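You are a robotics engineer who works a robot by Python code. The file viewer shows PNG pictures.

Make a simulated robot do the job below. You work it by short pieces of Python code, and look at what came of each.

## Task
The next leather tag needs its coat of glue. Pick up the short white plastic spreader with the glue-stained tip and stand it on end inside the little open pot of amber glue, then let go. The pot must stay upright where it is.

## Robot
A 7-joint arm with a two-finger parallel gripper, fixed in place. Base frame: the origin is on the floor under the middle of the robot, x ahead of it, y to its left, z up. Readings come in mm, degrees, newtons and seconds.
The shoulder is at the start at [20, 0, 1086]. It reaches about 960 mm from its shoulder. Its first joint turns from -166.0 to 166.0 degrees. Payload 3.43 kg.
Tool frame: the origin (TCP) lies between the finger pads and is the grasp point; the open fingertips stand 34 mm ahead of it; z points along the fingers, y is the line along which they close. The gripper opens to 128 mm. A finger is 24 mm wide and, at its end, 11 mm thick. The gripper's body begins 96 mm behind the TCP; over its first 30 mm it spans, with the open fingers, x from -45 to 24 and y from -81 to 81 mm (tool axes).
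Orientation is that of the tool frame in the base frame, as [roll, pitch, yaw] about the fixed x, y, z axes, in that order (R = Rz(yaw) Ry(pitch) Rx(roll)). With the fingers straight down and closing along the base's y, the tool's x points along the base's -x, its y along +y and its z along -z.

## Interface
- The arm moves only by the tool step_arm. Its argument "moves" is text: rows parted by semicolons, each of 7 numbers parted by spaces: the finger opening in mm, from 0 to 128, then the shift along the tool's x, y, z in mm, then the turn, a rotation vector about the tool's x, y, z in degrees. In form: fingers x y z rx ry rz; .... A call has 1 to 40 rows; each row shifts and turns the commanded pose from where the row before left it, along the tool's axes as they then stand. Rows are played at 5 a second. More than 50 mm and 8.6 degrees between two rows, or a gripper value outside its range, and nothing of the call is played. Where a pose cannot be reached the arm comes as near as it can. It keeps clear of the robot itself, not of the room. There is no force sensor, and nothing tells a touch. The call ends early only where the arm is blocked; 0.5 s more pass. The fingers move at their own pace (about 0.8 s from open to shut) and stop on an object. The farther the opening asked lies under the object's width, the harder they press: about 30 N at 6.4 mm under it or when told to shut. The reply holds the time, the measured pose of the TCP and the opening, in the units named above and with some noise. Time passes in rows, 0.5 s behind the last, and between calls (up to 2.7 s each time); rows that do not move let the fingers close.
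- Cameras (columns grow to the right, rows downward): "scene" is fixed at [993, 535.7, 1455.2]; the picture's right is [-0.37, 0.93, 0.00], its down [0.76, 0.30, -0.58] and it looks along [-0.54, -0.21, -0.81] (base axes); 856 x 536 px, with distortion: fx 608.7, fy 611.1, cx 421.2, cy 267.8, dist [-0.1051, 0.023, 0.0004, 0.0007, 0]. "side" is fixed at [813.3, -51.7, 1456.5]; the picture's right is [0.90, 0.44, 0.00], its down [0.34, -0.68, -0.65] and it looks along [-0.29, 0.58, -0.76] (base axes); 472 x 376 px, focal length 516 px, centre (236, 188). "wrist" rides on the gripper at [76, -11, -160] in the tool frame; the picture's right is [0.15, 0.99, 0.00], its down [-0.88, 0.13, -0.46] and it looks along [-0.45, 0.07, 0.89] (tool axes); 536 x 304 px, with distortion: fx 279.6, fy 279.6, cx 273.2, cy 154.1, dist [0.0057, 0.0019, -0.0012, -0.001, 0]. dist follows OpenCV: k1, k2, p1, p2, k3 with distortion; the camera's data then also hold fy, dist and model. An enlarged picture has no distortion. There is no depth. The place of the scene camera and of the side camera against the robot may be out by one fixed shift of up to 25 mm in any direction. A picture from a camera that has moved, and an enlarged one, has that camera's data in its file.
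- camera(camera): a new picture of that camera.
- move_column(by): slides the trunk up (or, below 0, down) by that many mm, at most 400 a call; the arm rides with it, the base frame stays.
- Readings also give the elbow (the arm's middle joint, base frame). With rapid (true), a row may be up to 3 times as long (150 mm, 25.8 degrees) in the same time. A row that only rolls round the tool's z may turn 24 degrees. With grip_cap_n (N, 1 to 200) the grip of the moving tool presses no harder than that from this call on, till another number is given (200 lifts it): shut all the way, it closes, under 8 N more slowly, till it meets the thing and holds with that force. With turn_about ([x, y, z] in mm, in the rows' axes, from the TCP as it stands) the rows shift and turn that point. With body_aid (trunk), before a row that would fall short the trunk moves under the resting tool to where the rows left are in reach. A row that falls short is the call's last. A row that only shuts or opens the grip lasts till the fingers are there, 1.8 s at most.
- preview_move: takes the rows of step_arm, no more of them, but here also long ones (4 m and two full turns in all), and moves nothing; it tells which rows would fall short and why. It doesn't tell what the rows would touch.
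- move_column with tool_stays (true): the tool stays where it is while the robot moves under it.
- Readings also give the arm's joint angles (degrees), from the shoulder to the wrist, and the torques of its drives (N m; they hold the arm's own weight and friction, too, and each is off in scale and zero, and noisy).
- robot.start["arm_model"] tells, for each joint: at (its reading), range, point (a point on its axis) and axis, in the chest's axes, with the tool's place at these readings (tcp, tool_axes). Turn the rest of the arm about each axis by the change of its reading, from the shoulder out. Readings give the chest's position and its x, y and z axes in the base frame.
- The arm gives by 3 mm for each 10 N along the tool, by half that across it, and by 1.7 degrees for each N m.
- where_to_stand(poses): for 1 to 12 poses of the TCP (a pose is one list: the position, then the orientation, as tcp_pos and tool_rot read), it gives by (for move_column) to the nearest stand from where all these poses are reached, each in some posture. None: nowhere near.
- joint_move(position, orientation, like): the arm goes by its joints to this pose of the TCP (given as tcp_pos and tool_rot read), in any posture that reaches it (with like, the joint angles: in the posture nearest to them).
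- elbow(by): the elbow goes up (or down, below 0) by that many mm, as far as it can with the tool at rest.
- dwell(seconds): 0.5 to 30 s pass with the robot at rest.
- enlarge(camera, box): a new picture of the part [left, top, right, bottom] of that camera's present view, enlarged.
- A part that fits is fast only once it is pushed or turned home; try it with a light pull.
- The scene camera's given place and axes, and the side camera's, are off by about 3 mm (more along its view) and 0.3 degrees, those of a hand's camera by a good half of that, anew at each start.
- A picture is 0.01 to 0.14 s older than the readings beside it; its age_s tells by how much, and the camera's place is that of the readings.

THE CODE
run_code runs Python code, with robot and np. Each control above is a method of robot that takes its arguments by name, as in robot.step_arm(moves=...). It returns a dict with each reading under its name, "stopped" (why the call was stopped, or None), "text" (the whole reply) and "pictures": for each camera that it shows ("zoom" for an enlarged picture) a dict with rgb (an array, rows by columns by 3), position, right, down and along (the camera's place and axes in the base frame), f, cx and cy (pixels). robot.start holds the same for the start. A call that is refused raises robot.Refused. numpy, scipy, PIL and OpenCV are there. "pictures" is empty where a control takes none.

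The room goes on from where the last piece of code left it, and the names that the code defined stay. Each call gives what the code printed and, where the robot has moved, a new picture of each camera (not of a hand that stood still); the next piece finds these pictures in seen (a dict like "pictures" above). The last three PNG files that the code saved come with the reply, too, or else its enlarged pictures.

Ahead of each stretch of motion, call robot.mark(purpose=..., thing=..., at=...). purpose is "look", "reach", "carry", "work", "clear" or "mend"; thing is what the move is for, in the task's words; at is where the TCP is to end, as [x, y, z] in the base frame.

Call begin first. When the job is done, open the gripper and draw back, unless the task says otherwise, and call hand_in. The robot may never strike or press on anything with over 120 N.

Request:
begin()

```text
The code runs in /workdir/runs/start0.
time: 0.0
tcp_pos: [380.9, 434.0, 1012.7]
tool_rot: [-180.0, 0.0, 180.0]
grip_width: 128.1
joint angles: [-52.6, 33.3, -3.7, 79.6, 2.2, 67.2, 48.7]
joint torques: [1.68, -18.2, 0.59, -5.97, -0.17, 0.64, 0.14]
elbow: [162.2, 182.8, 1368.3]
trunk travel left (down, up): [-150.0, 174.0]
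chest position: [0.1, -0.1, 1085.4]
chest axes: [[1.0, 0.0, 0.0], [0.0, 1.0, 0.0], [0.0, 0.0, 1.0]]
at 0 s; pictures: scene, wrist, side
```

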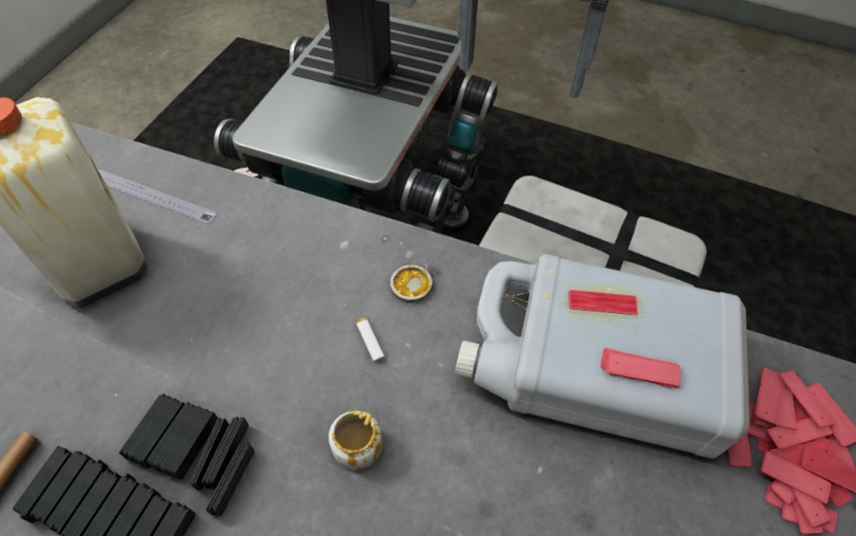

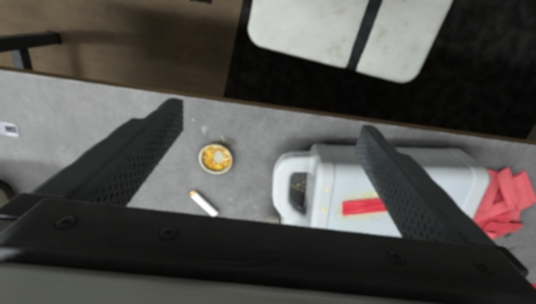

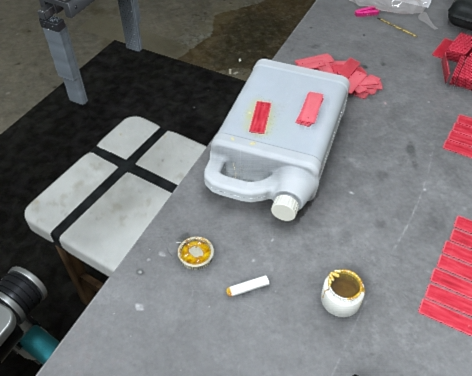

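```python
print(robot.start.keys())
print(robot.start['arm_model'])
for k,v in robot.start['pictures'].items():
    print(k,{a:b for a,b in v.items() if a!='rgb'})
from PIL import Image
Z={}
def zoom(cam,box,name):
    r=robot.enlarge(camera=cam,box=box)
    p=r['pictures']['zoom']; Z[name]=p
    print(name,p['rgb'].shape,{a:b for a,b in p.items() if a!='rgb'})
    Image.fromarray(p['rgb']).save(name+'.png')
    return p
zoom('scene',[310,300,430,380],'sc_sp')
zoom('scene',[300,395,420,485],'sc_pot')
zoom('side',[210,250,380,330],'si')
```

```text
dict_keys(['stopped', 'text', 'time', 'tcp_pos', 'tool_rot', 'grip_width', 'joint angles', 'joint torques', 'elbow', 'trunk travel left (down, up)', 'chest position', 'chest axes', 'pictures', 'arm_model'])
{'at': [-52.63, 33.31, -3.7, 79.58, 2.21, 67.19, 48.67], 'range': [[-164.0, 164.0], [-84.0, 118.0], [-147.0, 147.0], [2.0, 147.0], [-164.0, 164.0], [-115.0, 115.0], [-172.0, 172.0]], 'point': [[20.0, 0.0, -150.0], [20.0, 0.0, 0.0], [56.0, 47.1, 90.3], [160.1, 179.5, 281.1], [236.4, 268.5, 270.9], [381.3, 433.2, 178.6], [381.3, 433.2, 108.6]], 'axis': [[0.0, 0.0, -1.0], [-0.7947, 0.607, 0.0], [0.3333, 0.4364, 0.8358], [-0.7603, 0.6487, -0.0355], [0.6087, 0.6922, -0.3877], [-0.7509, 0.6604, 0.0001], [0.0, 0.0, -1.0]], 'slides': [False, False, False, False, False, False, False], 'tcp': [381.3, 433.2, -72.4], 'tool_axes': [[-1.0, -0.0001, 0.0], [-0.0001, 1.0, 0.0], [0.0, 0.0, -1.0]]}
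scene {'position': array([ 993. ,  535.7, 1455.2]), 'right': array([-0.3668,  0.9303,  0.    ]), 'down': array([ 0.7557,  0.2979, -0.5832]), 'along': array([-0.5426, -0.2139, -0.8123]), 'f': 608.7, 'cx': 421.2, 'cy': 267.8, 'fy': 611.1, 'dist': array([-0.1051,  0.023 ,  0.0004,  0.0007,  0.    ]), 'model': 'radial', 'age_s': 0.058}
wrist {'position': array([ 304.5,  422.3, 1174.4]), 'right': array([-1.464e-01,  9.892e-01,  3.000e-04]), 'down': array([0.8813, 0.1304, 0.4541]), 'along': array([ 0.4492,  0.0667, -0.8909]), 'f': 279.6, 'cx': 273.2, 'cy': 154.1, 'fy': 279.6, 'dist': array([ 0.0057,  0.0019, -0.0012, -0.001 ,  0.    ]), 'model': 'radial', 'age_s': 0.038}
side {'position': array([ 813.3,  -51.7, 1456.5]), 'right': array([0.896 , 0.4441, 0.    ]), 'down': array([ 0.3375, -0.6808, -0.6501]), 'along': array([-0.2887,  0.5824, -0.7599]), 'f': 516.5, 'cx': 236.0, 'cy': 188.0, 'age_s': 0.046}
sc_sp (537, 856, 3) {'position': array([ 993. ,  535.7, 1455.2]), 'right': array([-0.3668,  0.9303,  0.    ]), 'down': array([ 0.7557,  0.2979, -0.5832]), 'along': array([-0.5426, -0.2139, -0.8123]), 'f': 4058.7, 'cx': 772.1, 'cy': -214.2, 'age_s': 0.058}
sc_pot (537, 856, 3) {'position': array([ 993. ,  535.7, 1455.2]), 'right': array([-0.3668,  0.9303,  0.    ]), 'down': array([ 0.7557,  0.2979, -0.5832]), 'along': array([-0.5426, -0.2139, -0.8123]), 'f': 3516.1, 'cx': 787.9, 'cy': -735.3, 'age_s': 0.058}
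si (376, 472, 3) {'position': array([ 813.3,  -51.7, 1456.5]), 'right': array([0.896 , 0.4441, 0.    ]), 'down': array([ 0.3375, -0.6808, -0.6501]), 'along': array([-0.2887,  0.5824, -0.7599]), 'f': 1434.1, 'cx': 72.2, 'cy': -95.2, 'age_s': 0.046}
at 0 s; pictures: sc_sp.png, sc_pot.png, si.png
```

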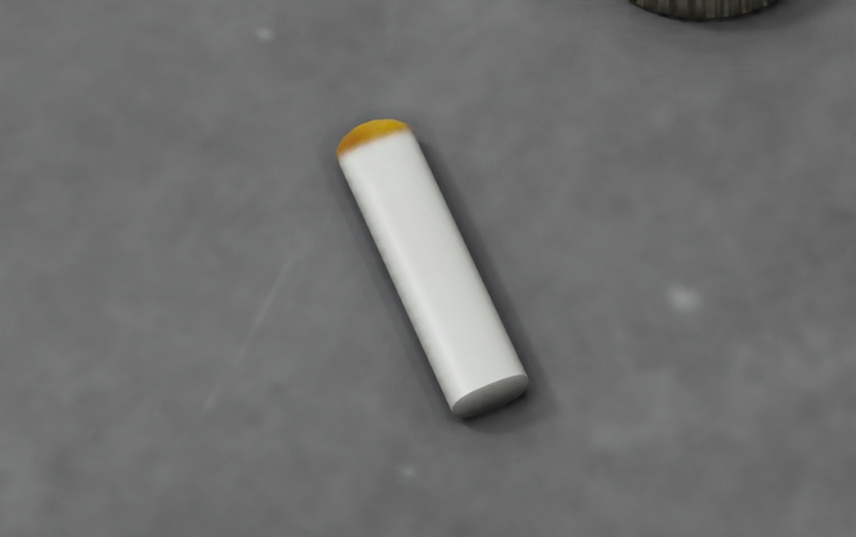

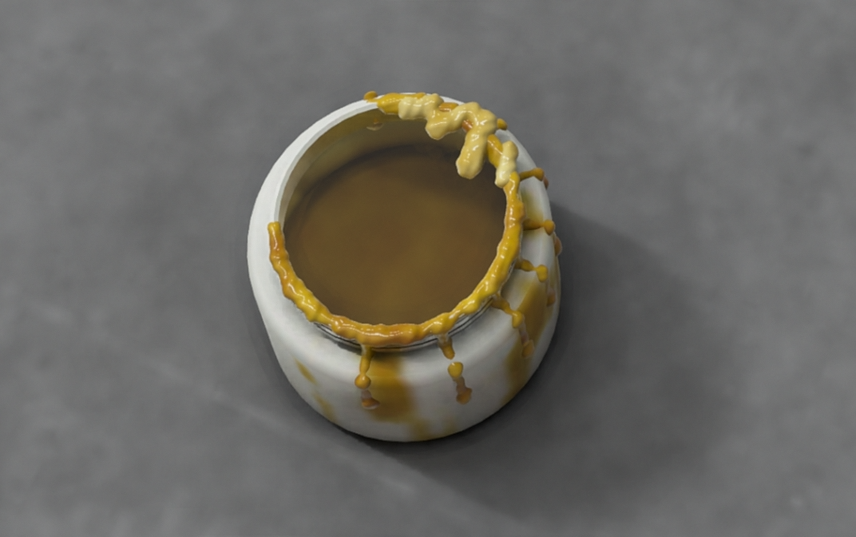

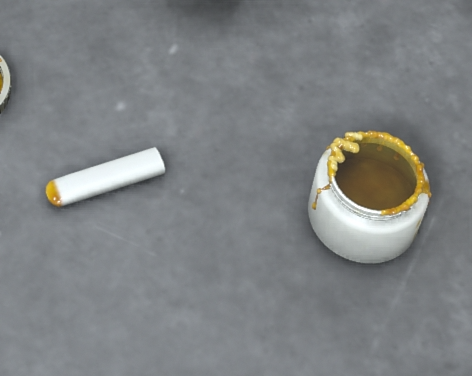

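```python
zoom('side',[215,260,295,310],'si_sp')
zoom('side',[300,255,390,325],'si_pot')
zoom('wrist',[170,130,270,230],'wr')
```

```text
si_sp (376, 472, 3) {'position': array([ 813.3,  -51.7, 1456.5]), 'right': array([0.896 , 0.4441, 0.    ]), 'down': array([ 0.3375, -0.6808, -0.6501]), 'along': array([-0.2887,  0.5824, -0.7599]), 'f': 3047.5, 'cx': 123.9, 'cy': -384.3, 'age_s': 0.046}
si_pot (376, 472, 3) {'position': array([ 813.3,  -51.7, 1456.5]), 'right': array([0.896 , 0.4441, 0.    ]), 'down': array([ 0.3375, -0.6808, -0.6501]), 'along': array([-0.2887,  0.5824, -0.7599]), 'f': 2708.9, 'cx': -335.6, 'cy': -346.9, 'age_s': 0.046}
wr (306, 536, 3) {'position': array([ 304.5,  422.3, 1174.4]), 'right': array([-1.464e-01,  9.892e-01,  3.000e-04]), 'down': array([0.8813, 0.1304, 0.4541]), 'along': array([ 0.4492,  0.0667, -0.8909]), 'f': 856.0, 'cx': 430.5, 'cy': 73.8, 'age_s': 0.038}
at 0 s; pictures: si_sp.png, si_pot.png, wr.png
```

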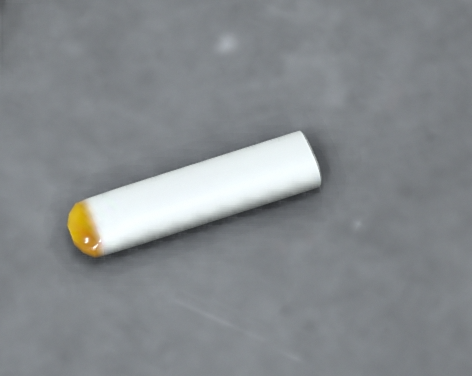

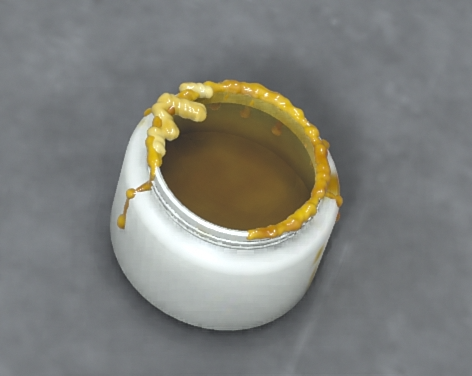

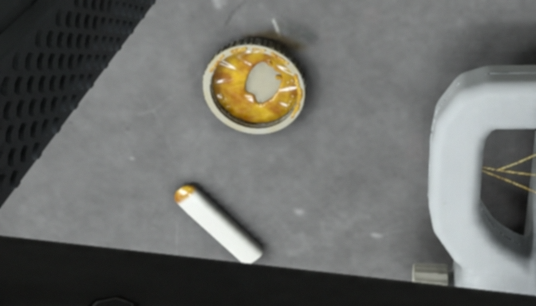

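```python
import cv2
from scipy.spatial.transform import Rotation as Rot
def ray(p,u,v):
    if 'dist' in p and p.get('dist') is not None:
        K=np.array([[p['f'],0,p['cx']],[0,p.get('fy',p['f']),p['cy']],[0,0,1]])
        x,y=cv2.undistortPoints(np.array([[[u,v]]],float),K,np.array(p['dist'],float))[0,0]
    else:
        x,y=(u-p['cx'])/p['f'],(v-p['cy'])/p['f']
    d=p['along']+x*p['right']+y*p['down']
    return np.array(p['position'],float),d/np.linalg.norm(d)
def tri(*rs):
    A=np.zeros((3,3));b=np.zeros(3)
    for o,d in rs:
        M=np.eye(3)-np.outer(d,d);A+=M;b+=M@o
    X=np.linalg.solve(A,b)
    return X.round(1),[round(float(np.linalg.norm(np.cross(X-o,d))),1) for o,d in rs]
def proj(p,X):
    X=np.atleast_2d(X)-p['position']
    x=X@p['right']/(X@p['along']);y=X@p['down']/(X@p['along'])
    if 'dist' in p and p.get('dist') is not None:
        k1,k2,p1,p2,k3=p['dist'];r2=x*x+y*y;s=1+k1*r2+k2*r2**2+k3*r2**3
        x,y=x*s+2*p1*x*y+p2*(r2+2*x*x),y*s+p1*(r2+2*y*y)+2*p2*x*y
    return np.stack([p['f']*x+p['cx'],p.get('fy',p['f'])*y+p['cy']],1)
def onz(r,z):
    o,d=r;return (o+d*(z-o[2])/d[2]).round(1)
print('tip',tri(ray(Z['sc_sp'],372,133),ray(Z['si_sp'],82,229)))
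print('butt',tri(ray(Z['sc_sp'],490,396),ray(Z['si_sp'],310,162)))
print('rim',tri(ray(Z['sc_pot'],395,216),ray(Z['si_pot'],239,160)))
S=robot.start['pictures']
print('lid',tri(ray(S['scene'],411.5,281.5),ray(S['side'],196,251)))
zoom('scene',[440,0,620,110],'sc_f')
zoom('side',[30,0,170,112],'si_f')
zoom('scene',[370,245,450,315],'sc_lid')
```

```text
tip (array([625.3, 302.7, 737.9]), [0.1, 0.1])
butt (array([670.7, 348.9, 736.2]), [0.0, 0.0])
rim (array([786. , 370.3, 779.1]), [0.1, 0.1])
lid (array([543.8, 343.9, 742.3]), [0.2, 0.2])
sc_f (537, 856, 3) {'position': array([ 993. ,  535.7, 1455.2]), 'right': array([-0.3668,  0.9303,  0.    ]), 'down': array([ 0.7557,  0.2979, -0.5832]), 'along': array([-0.5426, -0.2139, -0.8123]), 'f': 2790.8, 'cx': -85.5, 'cy': 1262.4, 'age_s': 0.058}
si_f (376, 472, 3) {'position': array([ 813.3,  -51.7, 1456.5]), 'right': array([0.896 , 0.4441, 0.    ]), 'down': array([ 0.3375, -0.6808, -0.6501]), 'along': array([-0.2887,  0.5824, -0.7599]), 'f': 1734.1, 'cx': 692.6, 'cy': 631.1, 'age_s': 0.046}
sc_lid (537, 856, 3) {'position': array([ 993. ,  535.7, 1455.2]), 'right': array([-0.3668,  0.9303,  0.    ]), 'down': array([ 0.7557,  0.2979, -0.5832]), 'along': array([-0.5426, -0.2139, -0.8123]), 'f': 4679.3, 'cx': 514.3, 'cy': 174.7, 'age_s': 0.058}
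at 0 s; pictures: sc_f.png, si_f.png, sc_lid.png
```

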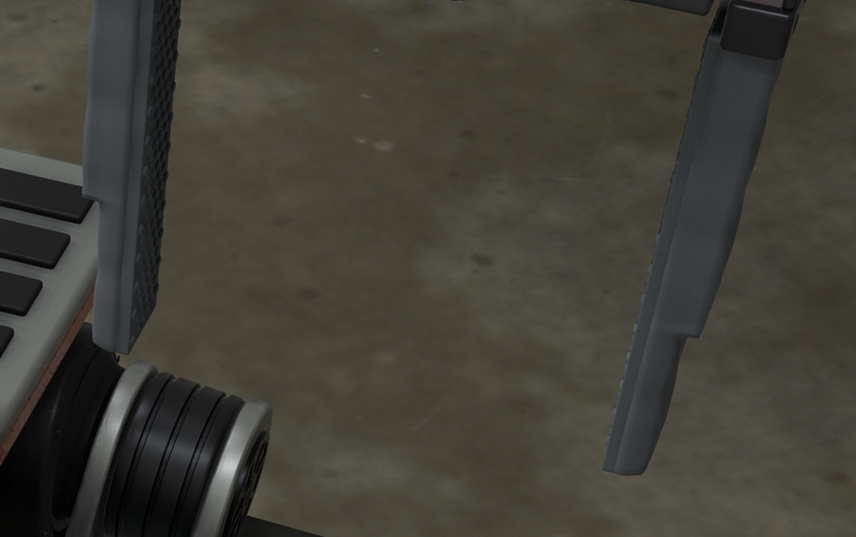

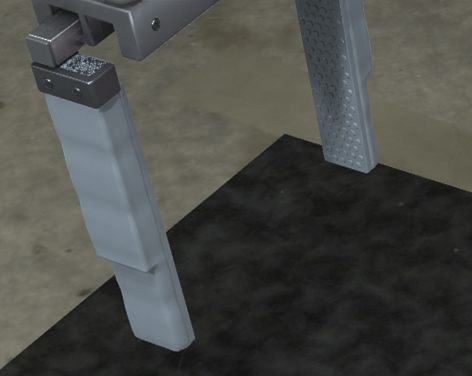

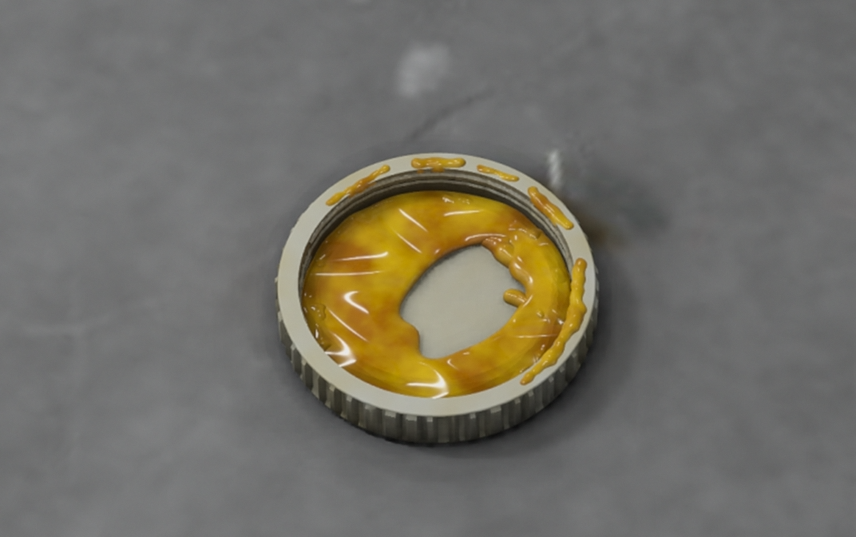

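```python
print(tri(ray(Z['sc_f'],131,352),ray(Z['si_f'],194,340)))
print(tri(ray(Z['sc_f'],603,470),ray(Z['si_f'],368,173)))
print('back corner', tri(ray(Z['sc_f'],157,304),ray(Z['si_f'],152,329)))
print(onz(ray(Z['si_f'],325,159),978),onz(ray(Z['si_f'],368,173),978))
for n,(uv,X) in dict(tip=((185,194),[625.3,302.7,737.9]),butt=((253,257),[670.7,348.9,736.2]),lid=((254,88),[543.8,343.9,742.3])).items():
    print(n,onz(ray(Z['wr'],*uv),X[2]),X, ray(Z['wr'],*uv)[1])
```

```text
(array([380.5, 356.7, 989.3]), [0.1, 0.1])
(array([381.6, 486.2, 989.8]), [0.9, 0.9])
back corner (array([358.4, 356.3, 988.4]), [0.9, 0.9])
[345.  501.2 978. ] [369.4 500.8 978. ]
tip [629.  317.5 737.9] [625.3, 302.7, 737.9] [ 0.58581023 -0.18927878 -0.78803548]
butt [673.4 361.3 736.2] [670.7, 348.9, 736.2] [ 0.64036077 -0.10591243 -0.76073691]
lid [546.1 356.2 742.3] [543.8, 343.9, 742.3] [ 0.48377576 -0.13230372 -0.86513394]
at 0 s; pictures: none, as the robot has not moved
```

```python
SH=np.array([11.2,12.6,-10.6])
def T(*rs):
    X,e=tri(*rs);return (X+SH).round(1),e
print('spot',T(ray(Z['sc_sp'],683,298),ray(Z['si_sp'],227,43)))
print('spot2',T(ray(Z['sc_sp'],407,471),ray(Z['si_sp'],357,225)))
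print('butt R',T(ray(Z['sc_sp'],528,381),ray(Z['si_sp'],301,132)))
print('butt L',T(ray(Z['sc_sp'],452,411),ray(Z['si_sp'],321,184)))
print('cap',T(ray(S['scene'],460,359),ray(S['side'],283,212)))
# table plane by dense matching of orthophotos
def ortho(p,z,x0,x1,y0,y1,res=0.5):
    xs=np.arange(x0,x1,res);ys=np.arange(y0,y1,res)
    X,Y=np.meshgrid(xs,ys,indexing='ij')
    P=np.stack([X.ravel(),Y.ravel(),np.full(X.size,z)],1)-SH
    uv=proj(p,P).astype(np.float32)
    return cv2.remap(p['rgb'],uv[:,0].reshape(X.shape),uv[:,1].reshape(X.shape),cv2.INTER_LINEAR)
a=robot.enlarge(camera='scene',box=[260,280,460,430])['pictures']['zoom']
b=robot.enlarge(camera='side',box=[200,235,330,340])['pictures']['zoom']
def hp(i):
    g=i.astype(np.float32).mean(2);return cv2.GaussianBlur(g,(0,0),2)-cv2.GaussianBlur(g,(0,0),12)
for reg in [(680,730,275,335),(620,660,360,400),(690,740,340,400)]:
    out=[]
    for z in np.arange(714,729,1.):
        A=hp(ortho(a,z,*reg));B=hp(ortho(b,z,*reg))
        out.append((z,round(float(np.corrcoef(A.ravel(),B.ravel())[0,1]),2)))
    print(reg,out)
Image.fromarray(np.hstack([ortho(S['scene'],721,450,900,150,600,1),ortho(S['side'],721,450,900,150,600,1)])).save('ortho.png')
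```

```text
spot (array([645.3, 387.8, 721.7]), [0.4, 0.4])
spot2 (array([700.4, 351.9, 721.1]), [0.3, 0.3])
butt R (array([676.6, 367.7, 727.5]), [0.3, 0.3])
butt L (array([687.7, 356.2, 726.4]), [0.2, 0.2])
cap (array([662.2, 466.2, 769.3]), [1.8, 1.8])
(680, 730, 275, 335) [(np.float64(714.0), -0.14), (np.float64(715.0), -0.08), (np.float64(716.0), -0.02), (np.float64(717.0), 0.04), (np.float64(718.0), 0.1), (np.float64(719.0), 0.19), (np.float64(720.0), 0.3), (np.float64(721.0), 0.44), (np.float64(722.0), 0.6), (np.float64(723.0), 0.71), (np.float64(724.0), 0.65), (np.float64(725.0), 0.47), (np.float64(726.0), 0.3), (np.float64(727.0), 0.16), (np.float64(728.0), 0.05)]
(620, 660, 360, 400) [(np.float64(714.0), -0.02), (np.float64(715.0), 0.09), (np.float64(716.0), 0.23), (np.float64(717.0), 0.37), (np.float64(718.0), 0.52), (np.float64(719.0), 0.68), (np.float64(720.0), 0.8), (np.float64(721.0), 0.87), (np.float64(722.0), 0.88), (np.float64(723.0), 0.82), (np.float64(724.0), 0.7), (np.float64(725.0), 0.57), (np.float64(726.0), 0.43), (np.float64(727.0), 0.31), (np.float64(728.0), 0.22)]
(690, 740, 340, 400) [(np.float64(714.0), 0.02), (np.float64(715.0), 0.09), (np.float64(716.0), 0.2), (np.float64(717.0), 0.35), (np.float64(718.0), 0.51), (np.float64(719.0), 0.68), (np.float64(720.0), 0.82), (np.float64(721.0), 0.9), (np.float64(722.0), 0.91), (np.float64(723.0), 0.85), (np.float64(724.0), 0.75), (np.float64(725.0), 0.64), (np.float64(726.0), 0.53), (np.float64(727.0), 0.45), (np.float64(728.0), 0.39)]
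at 0 s; pictures: ortho.png
```

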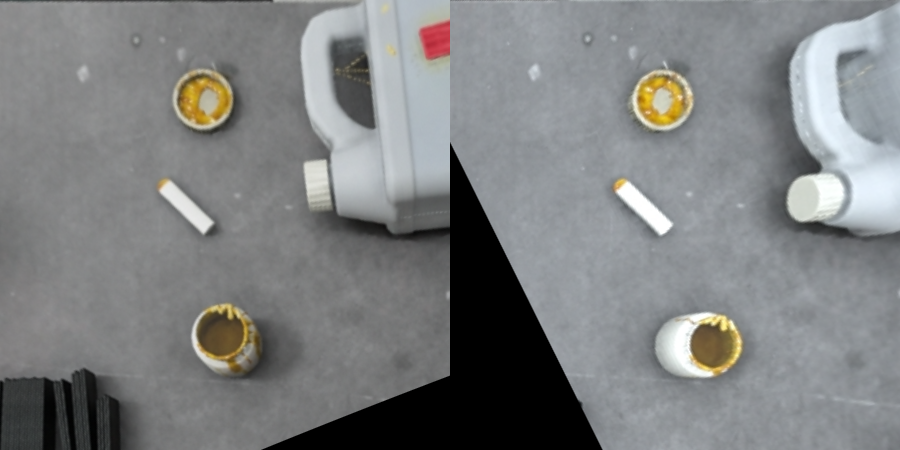

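```python
from scipy.optimize import least_squares
def fitcirc(obs,x0,fixz=None):
    def res(q):
        z=q[2] if fixz is None else fixz
        r=[]
        for p,pts in obs:
            for uv in pts:
                o,d=ray(p,*uv);o=o+SH;X=o+d*(z-o[2])/d[2]
                r.append(np.hypot(X[0]-q[0],X[1]-q[1])-q[3])
        return r
    s=least_squares(res,x0);return s.x.round(1),np.round(s.fun,1)
# inner rim edge
print(fitcirc([(Z['sc_pot'],[(281,215),(290,178),(312,145),(345,119),(372,109),(506,215),(495,262),(462,302),(400,324),(330,312),(292,272)]),
 (Z['si_pot'],[(162,175),(175,198),(200,218),(230,229),(250,231),(300,208),(315,175),(305,140),(275,110),(240,95)])],[797,383,768,22]))
im=np.hstack([ortho(Z['sc_pot'],768.5,757,837,343,423,0.2),ortho(Z['si_pot'],768.5,757,837,343,423,0.2)])
for k in (0,400):
    cv2.circle(im,(200+k,200),110,(255,0,0),1);cv2.circle(im,(200+k,200),3,(255,0,0),1)
im2=np.hstack([ortho(Z['sc_sp'],726,620,700,298,378,0.2),ortho(Z['si_sp'],726,620,700,298,378,0.2)])
Image.fromarray(np.vstack([im,im2])).save('ortho.png')
# glue level: far edge of the surface
print(fitcirc([(Z['sc_pot'],[(300,195),(330,167),(370,150),(410,144),(450,148)]),(Z['si_pot'],[(185,131),(215,130),(250,137),(280,153),(305,180)])],[797,383,745,28]))
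print('base',fitcirc([(Z['sc_pot'],[(320,412),(360,436),(410,442),(460,433),(510,403),(545,355)]),(Z['si_pot'],[(125,275),(150,303),(190,325),(230,330),(270,322),(300,300)])],[797,383,724,30]))
```

```text
(array([796.6, 382.4, 768. ,  22.3]), array([ 0.2,  0.2,  0.2,  0.4,  0.3, -0. ,  0.5,  0.7,  0.1,  0.5,  0.4,
       -0.3, -0.2, -0.4, -0.4, -0.2, -0.5, -0.1, -0.5, -0.7, -0.1]))
(array([797.8, 382.6, 739.4,  27.5]), array([ 0.3,  0.3, -0.3, -0.5, -0.2,  0.8, -0. , -0.1, -0.1, -0.2]))
base (array([797.1, 383.3, 723.2,  30.4]), array([-0. ,  0.3, -0. ,  0.1,  0.1, -0.3,  0.1,  0.1,  0.1, -0.3, -0.1,
       -0. ]))
at 0 s; pictures: ortho.png
```

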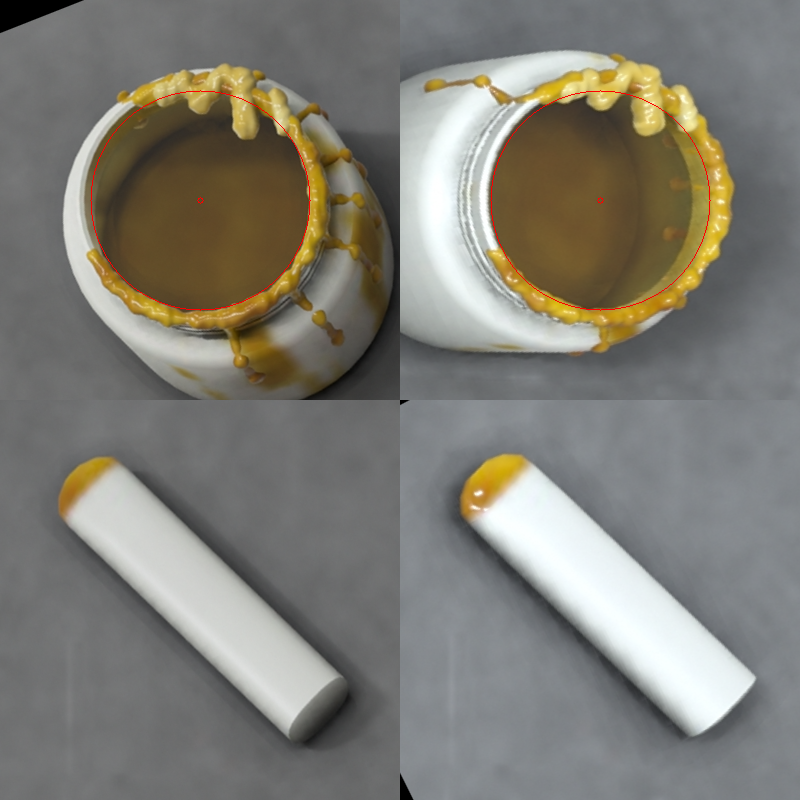

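```python
p=Z['sc_sp']['rgb']
c=cv2.resize(p[350:440,435:555],None,fx=7,fy=7,interpolation=cv2.INTER_CUBIC)
c=np.clip((c.astype(float)-40)*1.8,0,255).astype(np.uint8)
Image.fromarray(c).save('c1.png')
p=Z['si_sp']['rgb']
c=cv2.resize(p[115:205,255:345],None,fx=7,fy=7,interpolation=cv2.INTER_CUBIC)
Image.fromarray(c).save('c2.png')
```

```text
at 0 s; pictures: c1.png, c2.png
```

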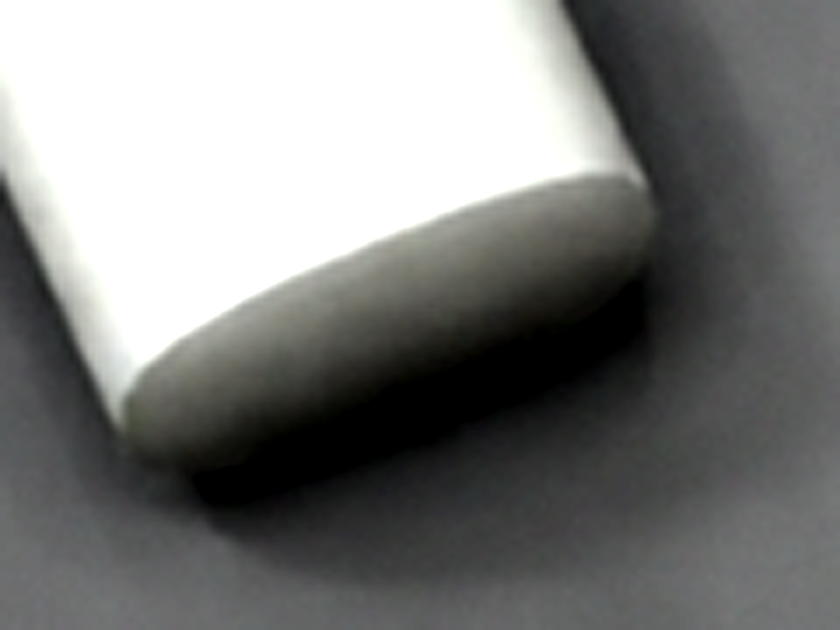

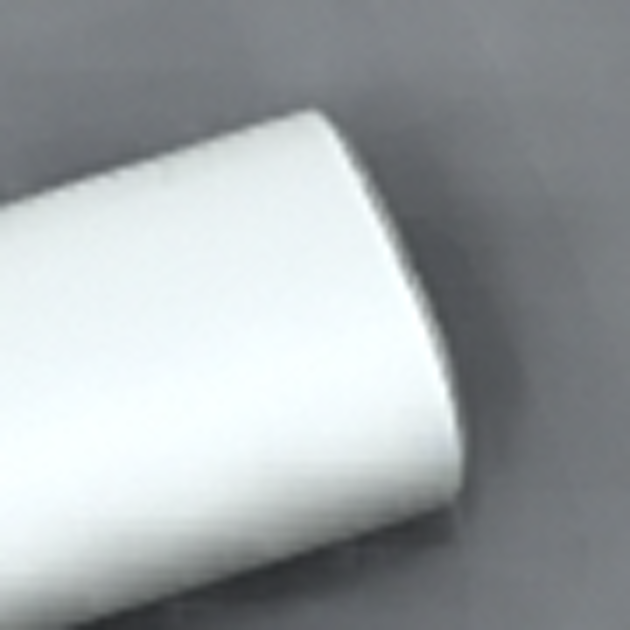

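```python
from scipy.spatial.transform import Slerp
AM=robot.start['arm_model']
def fk(q,chest=np.array([0,0,1085.4])):
    M=np.eye(4);pts=[]
    for i in range(7):
        a=np.array(AM['axis'][i]);p=np.array(AM['point'][i])
        pts.append(M[:3,:3]@p+M[:3,3]+chest)
        R=Rot.from_rotvec(a/np.linalg.norm(a)*np.radians(q[i]-AM['at'][i])).as_matrix()
        N=np.eye(4);N[:3,:3]=R;N[:3,3]=p-R@p;M=M@N
    return M[:3,:3]@np.array(AM['tcp'])+M[:3,3]+chest, M[:3,:3]@np.array(AM['tool_axes']).T, pts
def ik(q,P,R,it=30):
    q=np.array(q,float);lo,hi=np.array(AM['range']).T
    for _ in range(it):
        p,r,_p=fk(q)
        e=np.r_[P-p,300*Rot.from_matrix(R@r.T).as_rotvec()]
        if np.linalg.norm(e)<0.05:break
        J=np.zeros((6,7))
        for i in range(7):
            d=q.copy();d[i]+=.01;p2,r2,_p=fk(d)
            J[:,i]=np.r_[p2-p,300*Rot.from_matrix(r2@r.T).as_rotvec()]/.01
        q=np.clip(q+J.T@np.linalg.solve(J@J.T+0.05*np.eye(6),e),lo,hi)
    return q,np.linalg.norm(e)
def tool(az,th):
    # th: tilt of the fingers from straight down toward azimuth az; tool x (camera side) outward/up
    a,t=np.radians([az,th]);u=np.array([np.cos(a),np.sin(a),0]);k=np.array([0,0,1.])
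    z=np.sin(t)*u-np.cos(t)*k;x=np.cos(t)*u+np.sin(t)*k
    return np.stack([x,np.cross(z,x),z],1)
def rows(start,poses):
    p,R=start;out=[]
    for g,P,Q in poses:
        d=R.T@(P-p);w=np.degrees(Rot.from_matrix(R.T@Q).as_rotvec())
        out.append(' '.join('%.3f'%v for v in [g,*d,*w]));p,R=P,Q
    return '; '.join(out)
def ease(n):
    t=np.arange(1,n+1)/n
    # trapezoid speed with gentle ends
    tt=np.linspace(0,1,1001);v=np.minimum(1,np.minimum(tt,1-tt)/0.2);s=np.cumsum(v);s/=s[-1]
    return np.interp(t,tt,s)
def bez(ps,s):
    ps=[np.array(p,float) for p in ps]
    while len(ps)>1: ps=[a*(1-s)+b*s for a,b in zip(ps,ps[1:])]
    return ps[0]
CMD=(np.array(robot.start['tcp_pos'],float),Rot.from_euler('xyz',robot.start['tool_rot'],degrees=True).as_matrix())
AZ=45.8;TH=13
u=np.array([np.cos(np.radians(AZ)),np.sin(np.radians(AZ)),0])
butt=np.array([682,362.3,727.]);TABLE=721.5
Rg=tool(AZ,TH)
ft=butt-3*u;ft[2]=TABLE+1+11*np.sin(np.radians(TH))
Pg=ft-34*Rg[:,2]
Ppre=Pg-30*Rg[:,2]
print(Pg,Ppre)
n=22
app=[]
for s in ease(n):
    app.append((128+(44-128)*s,bez([CMD[0],Ppre-110*Rg[:,2]+[-30,0,0],Ppre],s),tool(180+(AZ-180)*s,TH*s*s)))
q=np.array(AM['at'])
for g,P,R in app+[(44,Pg,Rg)]:
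    q,e=ik(q,P,R)
    print(P.round(),q.round(),round(e,1))
qg=q
print(robot.preview_move(moves=rows(CMD,app+[(44,Pg,Rg)]))['text'])
```

```text
[674.57635184 354.66609508 758.1030438 ] [669.8715111  349.82800117 787.33414574]
[ 384.  433. 1011.] [-53.  34.  -4.  79.   2.  67.  49.] 0.0
[ 393.  429. 1007.] [-52.  34.  -5.  79.   3.  67.  51.] 0.0
[409. 422. 999.] [-51.  36.  -6.  78.   4.  66.  53.] 0.0
[429. 414. 988.] [-50.  38.  -7.  76.   5.  66.  56.] 0.0
[453. 404. 975.] [-48.  40.  -9.  74.   6.  66.  60.] 0.0
[476. 395. 962.] [-47.  43. -10.  72.   8.  66.  65.] 0.0
[499. 387. 949.] [-45.  46. -11.  69.  10.  66.  70.] 0.0
[519. 380. 936.] [-44.  49. -13.  65.  12.  67.  75.] 0.0
[539. 373. 923.] [-42.  52. -14.  62.  14.  67.  80.] 0.0
[557. 367. 910.] [-41.  55. -15.  59.  16.  68.  85.] 0.0
[574. 362. 897.] [-39.  58. -16.  55.  18.  68.  91.] 0.0
[590. 358. 884.] [-38.  61. -17.  52.  20.  68.  97.] 0.0
[604. 354. 872.] [-37.  64. -18.  49.  22.  68. 103.] 0.0
[618. 351. 859.] [-36.  66. -18.  46.  24.  67. 109.] 0.0
[630. 349. 846.] [-35.  68. -19.  44.  26.  66. 116.] 0.0
[641. 348. 834.] [-34.  70. -20.  43.  27.  65. 122.] 0.0
[650. 347. 822.] [-34.  72. -21.  42.  29.  63. 129.] 0.0
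[658. 347. 809.] [-34.  73. -22.  42.  31.  60. 135.] 0.0
[664. 348. 800.] [-35.  74. -23.  42.  32.  58. 141.] 0.0
[667. 349. 793.] [-35.  74. -23.  43.  32.  56. 145.] 0.0
[669. 350. 789.] [-35.  75. -24.  43.  33.  55. 147.] 0.0
[670. 350. 787.] [-35.  75. -24.  43.  33.  54. 148.] 0.0
[675. 355. 758.] [-34.  80. -24.  37.  33.  55. 149.] 0.0
every row is in reach
at 0 s; pictures: scene, wrist, side
```

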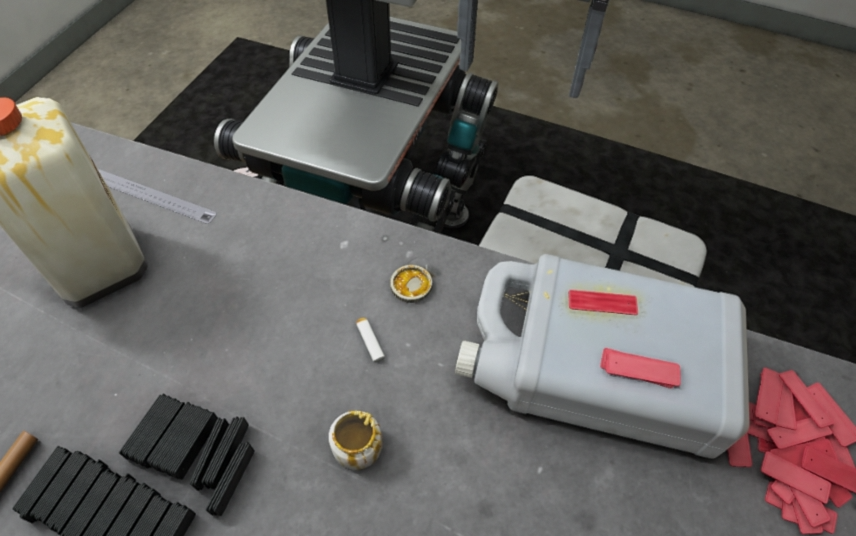

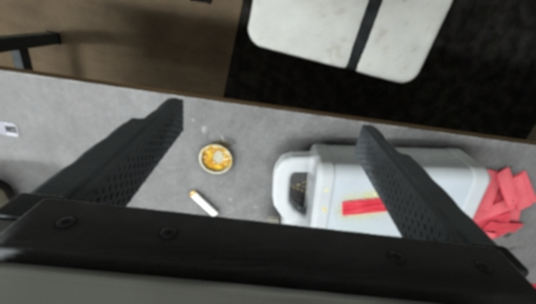

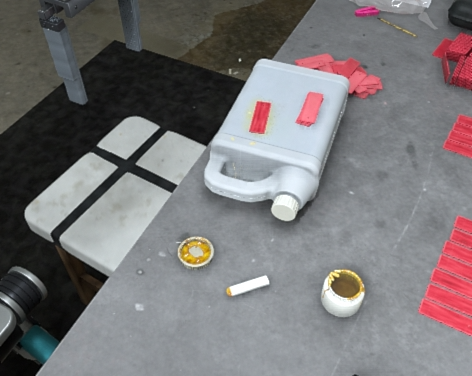

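```python
POT=np.array([797.,382.8,768.])
tip_t=Rg.T@(butt-69.3*u-Pg)
print(tip_t)
def place_pose(az,phi,tipz,off):
    R=tool(az,90+TH-phi);uu=np.array([np.cos(np.radians(az)),np.sin(np.radians(az)),0])
    tip=POT+off*uu;tip[2]=tipz
    return tip-R@tip_t,R
for az in (45.8,35,55):
    Pa,Ra=place_pose(az,17,790,0)
    Pb,Rb=place_pose(az,17,725,4)
    car=[]
    for s in ease(16):
        car.append((0,bez([Pg,Pg+[0,0,90],Pa+[-25,-10,25],Pa],s),tool(AZ+(az-AZ)*s,TH+(90-17)*s**1.3)))
    q=qg.copy();print(az)
    for g,P,R in car+[(0,(Pa+Pb)/2,Ra),(0,Pb,Rb)]:
        q,e=ik(q,P,R)
        print(P.round(),(P+R@tip_t).round(),q.round(),round(e,1),fk(q)[2][3].round(),fk(q)[2][5].round())
    pre=[app[5],app[11],app[16],app[-1],(44,Pg,Rg)]
    print(robot.preview_move(moves=rows(CMD,app[1::2]+[(44,Pg,Rg)]+car+[(0,Pb,Rb)]))['text'])
```

```text
[-6.41450883e+01  9.35748764e-15  1.71121211e+01]
45.8
[675. 355. 761.] [634. 313. 730.] [-35.  79. -24.  38.  33.  54. 149.] 0.0 [ 325.  192. 1120.] [ 635.  313. 1006.]
[675. 355. 771.] [635. 313. 738.] [-35.  77. -23.  42.  34.  52. 148.] 0.0 [ 322.  193. 1134.] [ 632.  310. 1014.]
[678. 355. 786.] [638. 315. 751.] [-35.  73. -22.  47.  35.  48. 145.] 0.0 [ 318.  193. 1156.] [ 626.  302. 1026.]
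[683. 356. 803.] [646. 317. 763.] [-35.  70. -20.  53.  37.  43. 141.] 0.0 [ 315.  188. 1180.] [ 619.  290. 1037.]
[691. 356. 818.] [656. 321. 774.] [-33.  66. -17.  58.  39.  37. 136.] 0.0 [ 314.  179. 1198.] [ 614.  277. 1043.]
[700. 358. 831.] [668. 325. 783.] [-31.  64. -13.  62.  43.  31. 130.] 0.0 [ 316.  165. 1212.] [ 609.  264. 1045.]
[711. 359. 841.] [682. 329. 789.] [-27.  62.  -6.  65.  46.  25. 122.] 0.0 [ 322.  146. 1221.] [ 606.  251. 1042.]
[722. 360. 850.] [697. 335. 794.] [-21.  62.   3.  67.  50.  18. 111.] 0.0 [ 332.  119. 1224.] [ 603.  238. 1034.]
[734. 362. 856.] [714. 341. 797.] [-12.  63.  17.  68.  54.  11.  97.] 0.0 [ 348.   80. 1215.] [ 602.  227. 1021.]
[746. 364. 861.] [730. 348. 798.] [-1. 70. 37. 69. 54.  2. 81.] 0.0 [ 367.   25. 1183.] [ 602.  216. 1004.]
[758. 366. 863.] [747. 355. 798.] [ 9. 81. 58. 68. 46. -6. 69.] 0.0 [ 379.  -25. 1122.] [603. 207. 981.]
[769. 368. 863.] [763. 363. 797.] [13. 93. 72. 67. 33. -8. 64.] 0.0 [ 377.  -47. 1057.] [605. 201. 954.]
[778. 371. 861.] [779. 371. 795.] [ 14. 104.  84.  64.  21.  -6.  60.] 0.0 [367. -49. 996.] [608. 196. 923.]
[784. 372. 858.] [789. 378. 792.] [ 13. 112.  94.  60.  13.  -2.  56.] 0.0 [354. -39. 953.] [611. 194. 896.]
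[787. 373. 856.] [795. 382. 791.] [ 11. 117. 101.  57.   9.   1.  53.] 0.0 [346. -29. 930.] [613. 194. 879.]
[788. 374. 855.] [797. 383. 790.] [ 11. 118. 103.  56.   7.   2.  52.] 0.3 [343. -24. 924.] [614. 194. 873.]
[790. 375. 823.] [798. 384. 758.] [  8. 118. 106.  51.  10.   6.  47.] 38.7 [344.  -9. 925.] [625. 194. 867.]
[791. 377. 790.] [800. 386. 725.] [  5. 118. 105.  44.  19.  11.  38.] 54.2 [344.   9. 925.] [631. 196. 845.]
every row is in reach
35
[675. 355. 761.] [634. 313. 730.] [-35.  79. -24.  38.  33.  54. 149.] 0.0 [ 324.  192. 1120.] [ 634.  314. 1006.]
[675. 355. 771.] [634. 314. 738.] [-35.  77. -23.  42.  34.  52. 148.] 0.0 [ 322.  194. 1134.] [ 631.  310. 1014.]
[678. 355. 786.] [638. 316. 751.] [-35.  73. -23.  47.  35.  48. 146.] 0.0 [ 317.  194. 1157.] [ 625.  303. 1026.]
[683. 356. 803.] [644. 319. 763.] [-35.  69. -21.  53.  37.  42. 143.] 0.0 [ 312.  191. 1180.] [ 617.  293. 1037.]
[690. 357. 818.] [654. 323. 774.] [-34.  66. -18.  58.  39.  36. 139.] 0.0 [ 310.  184. 1200.] [ 610.  282. 1043.]
[699. 358. 831.] [665. 327. 783.] [-32.  64. -14.  63.  43.  30. 134.] 0.0 [ 310.  173. 1215.] [ 603.  271. 1045.]
[710. 360. 841.] [679. 333. 789.] [-29.  62.  -9.  66.  46.  22. 127.] 0.0 [ 315.  157. 1225.] [ 597.  260. 1042.]
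[721. 361. 850.] [694. 338. 794.] [-23.  61.   1.  69.  50.  14. 118.] 0.0 [ 325.  131. 1230.] [ 592.  251. 1034.]
[733. 363. 856.] [711. 345. 797.] [-13.  62.  18.  71.  52.   3. 104.] 0.0 [ 344.   87. 1222.] [ 587.  243. 1021.]
[745. 365. 861.] [727. 351. 798.] [-0. 70. 41. 72. 45. -9. 93.] 0.0 [ 367.   25. 1183.] [ 584.  236. 1004.]
[756. 368. 863.] [745. 358. 798.] [  7.  80.  57.  72.  29. -17.  91.] 0.0 [ 379.  -15. 1129.] [582. 232. 981.]
[767. 370. 863.] [761. 366. 797.] [ 11.  90.  68.  71.  13. -20.  92.] 0.0 [ 380.  -35. 1072.] [580. 229. 954.]
[776. 372. 861.] [777. 373. 795.] [ 12. 100.  78.  69.  -4. -22.  94.] 0.0 [ 372.  -40. 1014.] [580. 229. 923.]
[783. 374. 858.] [789. 378. 792.] [ 12. 109.  87.  66. -19. -20.  96.] 0.0 [360. -35. 966.] [581. 230. 896.]
[786. 375. 856.] [795. 382. 791.] [ 11. 115.  94.  64. -30. -18.  97.] 0.0 [349. -26. 937.] [581. 231. 879.]
[787. 376. 855.] [797. 383. 790.] [ 10. 117.  97.  63. -34. -17.  98.] 0.0 [345. -22. 927.] [582. 232. 873.]
[788. 377. 823.] [799. 384. 758.] [  8. 118.  96.  58. -48. -16. 112.] 7.3 [342. -10. 920.] [585. 233. 845.]
[790. 378. 790.] [800. 385. 725.] [  5. 118.  92.  51. -64. -18. 132.] 4.3 [340.   6. 918.] [586. 234. 810.]
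every row is in reach
55
[675. 355. 761.] [634. 313. 730.] [-35.  79. -24.  38.  33.  54. 149.] 0.0 [ 325.  192. 1120.] [ 635.  313. 1006.]
[675. 355. 771.] [635. 313. 738.] [-35.  77. -23.  42.  34.  52. 147.] 0.0 [ 322.  193. 1134.] [ 632.  309. 1014.]
[678. 355. 786.] [639. 314. 751.] [-35.  74. -22.  47.  35.  48. 144.] 0.0 [ 319.  191. 1156.] [ 627.  301. 1026.]
[683. 355. 803.] [647. 316. 763.] [-34.  70. -19.  52.  37.  43. 139.] 0.0 [ 316.  185. 1179.] [ 621.  288. 1037.]
[691. 356. 818.] [657. 319. 774.] [-32.  67. -16.  57.  39.  38. 133.] 0.0 [ 317.  174. 1197.] [ 617.  274. 1043.]
[700. 357. 831.] [670. 323. 783.] [-29.  64. -11.  60.  42.  33. 126.] 0.0 [ 320.  159. 1210.] [ 615.  259. 1045.]
[711. 358. 841.] [685. 327. 789.] [-25.  63.  -5.  63.  46.  27. 118.] 0.0 [ 327.  139. 1217.] [ 614.  244. 1042.]
[723. 360. 850.] [700. 332. 794.] [-19.  63.   4.  64.  50.  22. 107.] 0.0 [ 338.  112. 1217.] [ 614.  229. 1034.]
[735. 361. 856.] [717. 339. 797.] [-12.  65.  15.  65.  55.  17.  94.] 0.0 [ 351.   79. 1208.] [ 616.  214. 1021.]
[747. 363. 861.] [733. 346. 798.] [-4. 69. 29. 65. 58. 13. 79.] 0.0 [ 365.   40. 1185.] [ 620.  201. 1004.]
[759. 365. 863.] [750. 353. 798.] [ 4. 76. 43. 63. 59. 10. 65.] 0.0 [ 377.    2. 1147.] [624. 189. 981.]
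[770. 367. 863.] [766. 361. 797.] [ 8. 85. 55. 61. 58.  9. 52.] 0.0 [ 381.  -23. 1098.] [630. 180. 954.]
[779. 369. 861.] [780. 370. 795.] [10. 93. 63. 56. 56. 13. 44.] 0.0 [ 379.  -29. 1053.] [636. 172. 923.]
[786. 371. 858.] [790. 377. 792.] [ 9. 98. 67. 51. 55. 18. 40.] 0.0 [ 376.  -23. 1024.] [642. 169. 896.]
[789. 372. 856.] [795. 381. 791.] [  8. 100.  69.  47.  55.  22.  38.] 0.0 [ 373.  -14. 1008.] [645. 168. 879.]
[790. 372. 855.] [797. 383. 790.] [  7. 101.  69.  46.  55.  24.  38.] 0.0 [ 372.  -11. 1003.] [646. 167. 873.]
[791. 374. 823.] [798. 384. 758.] [  4. 104.  68.  38.  54.  28.  40.] 0.0 [367.  12. 983.] [647. 169. 840.]
[792. 376. 790.] [799. 386. 725.] [ -2. 108.  65.  26.  53.  34.  44.] 0.0 [356.  47. 959.] [648. 171. 808.]
every row is in reach
at 0 s; pictures: scene, wrist, side
```

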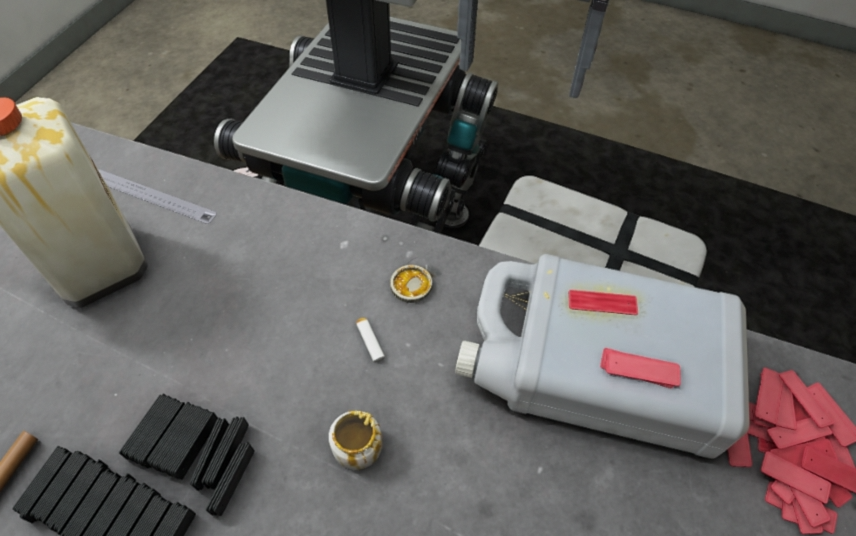

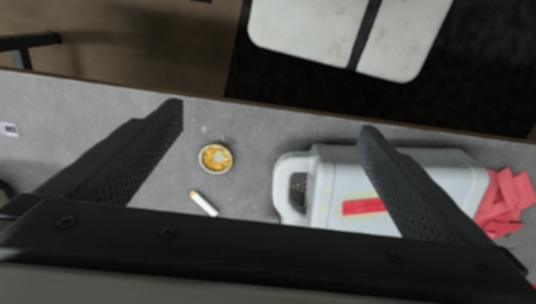

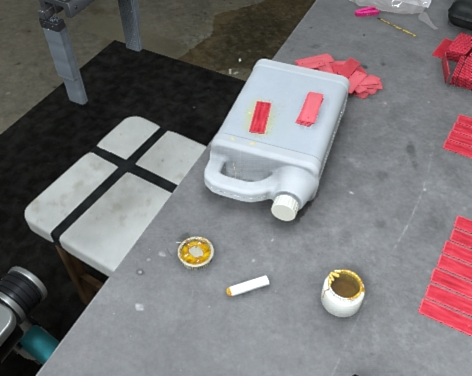

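```python
for uv in [(75,306),(146,270)]:
    o,d=ray(S['scene'],*uv);print('bottle foot',onz((o+SH,d),721.5))
def go(poses,**kw):
    global CMD,last
    r=robot.step_arm(moves=rows(CMD,poses),**kw)
    CMD=(poses[-1][1].copy(),poses[-1][2].copy());last=r
    print(r['text'])
    Rm=Rot.from_euler('xyz',r['tool_rot'],degrees=True).as_matrix()
    print('err',(np.array(r['tcp_pos'])-CMD[0]).round(1),np.degrees(Rot.from_matrix(Rm@CMD[1].T).as_rotvec()).round(2))
    return r
Ppre=Pg-25*Rg[:,2]
app=[]
for s in ease(21):
    app.append((128+(44-128)*s,bez([CMD[0],Ppre-110*Rg[:,2]+[-30,0,0],Ppre],s),tool(180+(AZ-180)*s,TH*s*s)))
A=np.array([[float(x) for x in r.split()] for r in rows(CMD,app).split(';')])
print(np.linalg.norm(A[:,1:4],axis=1).max(),np.linalg.norm(A[:,4:],axis=1).max())
robot.mark(purpose='reach',thing='white plastic spreader',at=Pg.round(1).tolist())
r=go(app)
```

```text
bottle foot [768.1 -83.9 721.5]
bottle foot [675.5 -22.7 721.5]
30.83057641368387 8.083094580666492
time: 5.0
tcp_pos: [669.4, 350.3, 782.9]
tool_rot: [179.8, -13.0, 45.8]
grip_width: 45.0
joint angles: [-35.2, 75.1, -23.1, 43.4, 32.0, 53.3, 148.5]
joint torques: [1.52, -25.02, -1.53, -5.26, -0.02, 0.29, 0.1]
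elbow: [315.8, 195.1, 1151.5]
joints allow a turn about the tool's z of: [30.0, -350.0]
trunk travel left (down, up): [-150.0, 174.0]
chest position: [0.1, -0.1, 1085.4]
chest axes: [[1.0, 0.0, 0.0], [0.0, 1.0, 0.0], [0.0, 0.0, 1.0]]
err [-1.3 -0.3  0.4] [-0.14 -0.14 -0.04]
at 5 s; pictures: scene, wrist, side
```

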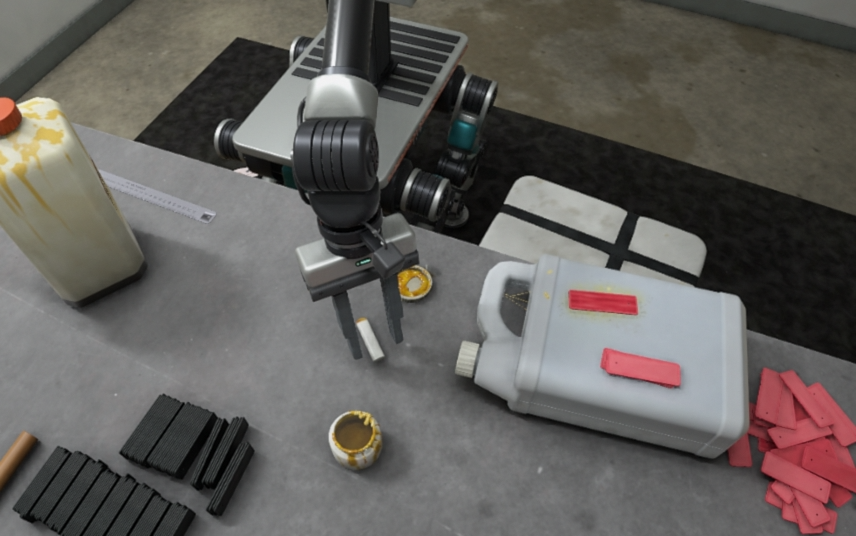

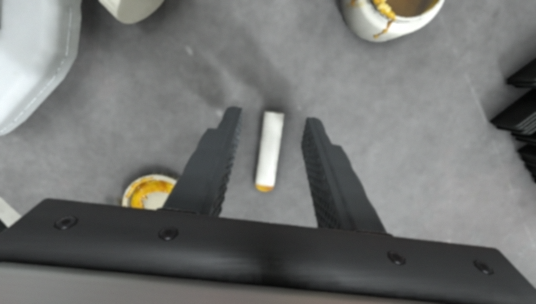

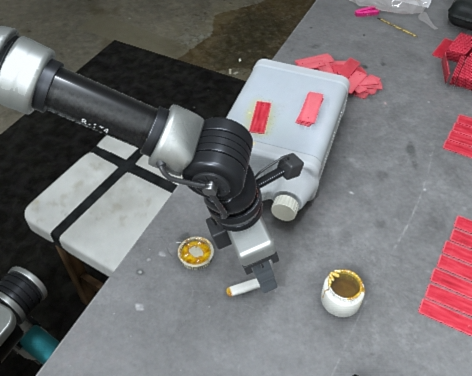

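```python
zoom('scene',[330,305,420,375],'h_sc')
zoom('side',[220,250,300,310],'h_si')
zoom('wrist',[200,90,350,200],'h_wr')
```

```text
h_sc (537, 856, 3) {'position': array([ 993. ,  535.7, 1455.2]), 'right': array([-0.3668,  0.9303,  0.    ]), 'down': array([ 0.7557,  0.2979, -0.5832]), 'along': array([-0.5426, -0.2139, -0.8123]), 'f': 4644.4, 'cx': 782.6, 'cy': -283.1, 'age_s': 0.058}
h_si (376, 472, 3) {'position': array([ 813.3,  -51.7, 1456.5]), 'right': array([0.896 , 0.4441, 0.    ]), 'down': array([ 0.3375, -0.6808, -0.6501]), 'along': array([-0.2887,  0.5824, -0.7599]), 'f': 3047.5, 'cx': 94.4, 'cy': -354.8, 'age_s': 0.046}
h_wr (306, 536, 3) {'position': array([686.4, 385.5, 956.1]), 'right': array([ 0.8061, -0.5906,  0.0386]), 'down': array([-0.5806, -0.7765,  0.2448]), 'along': array([-0.1145, -0.2198, -0.9688]), 'f': 778.2, 'cx': 262.6, 'cy': 178.2, 'age_s': 0.038}
at 5 s; pictures: h_sc.png, h_si.png, h_wr.png
```

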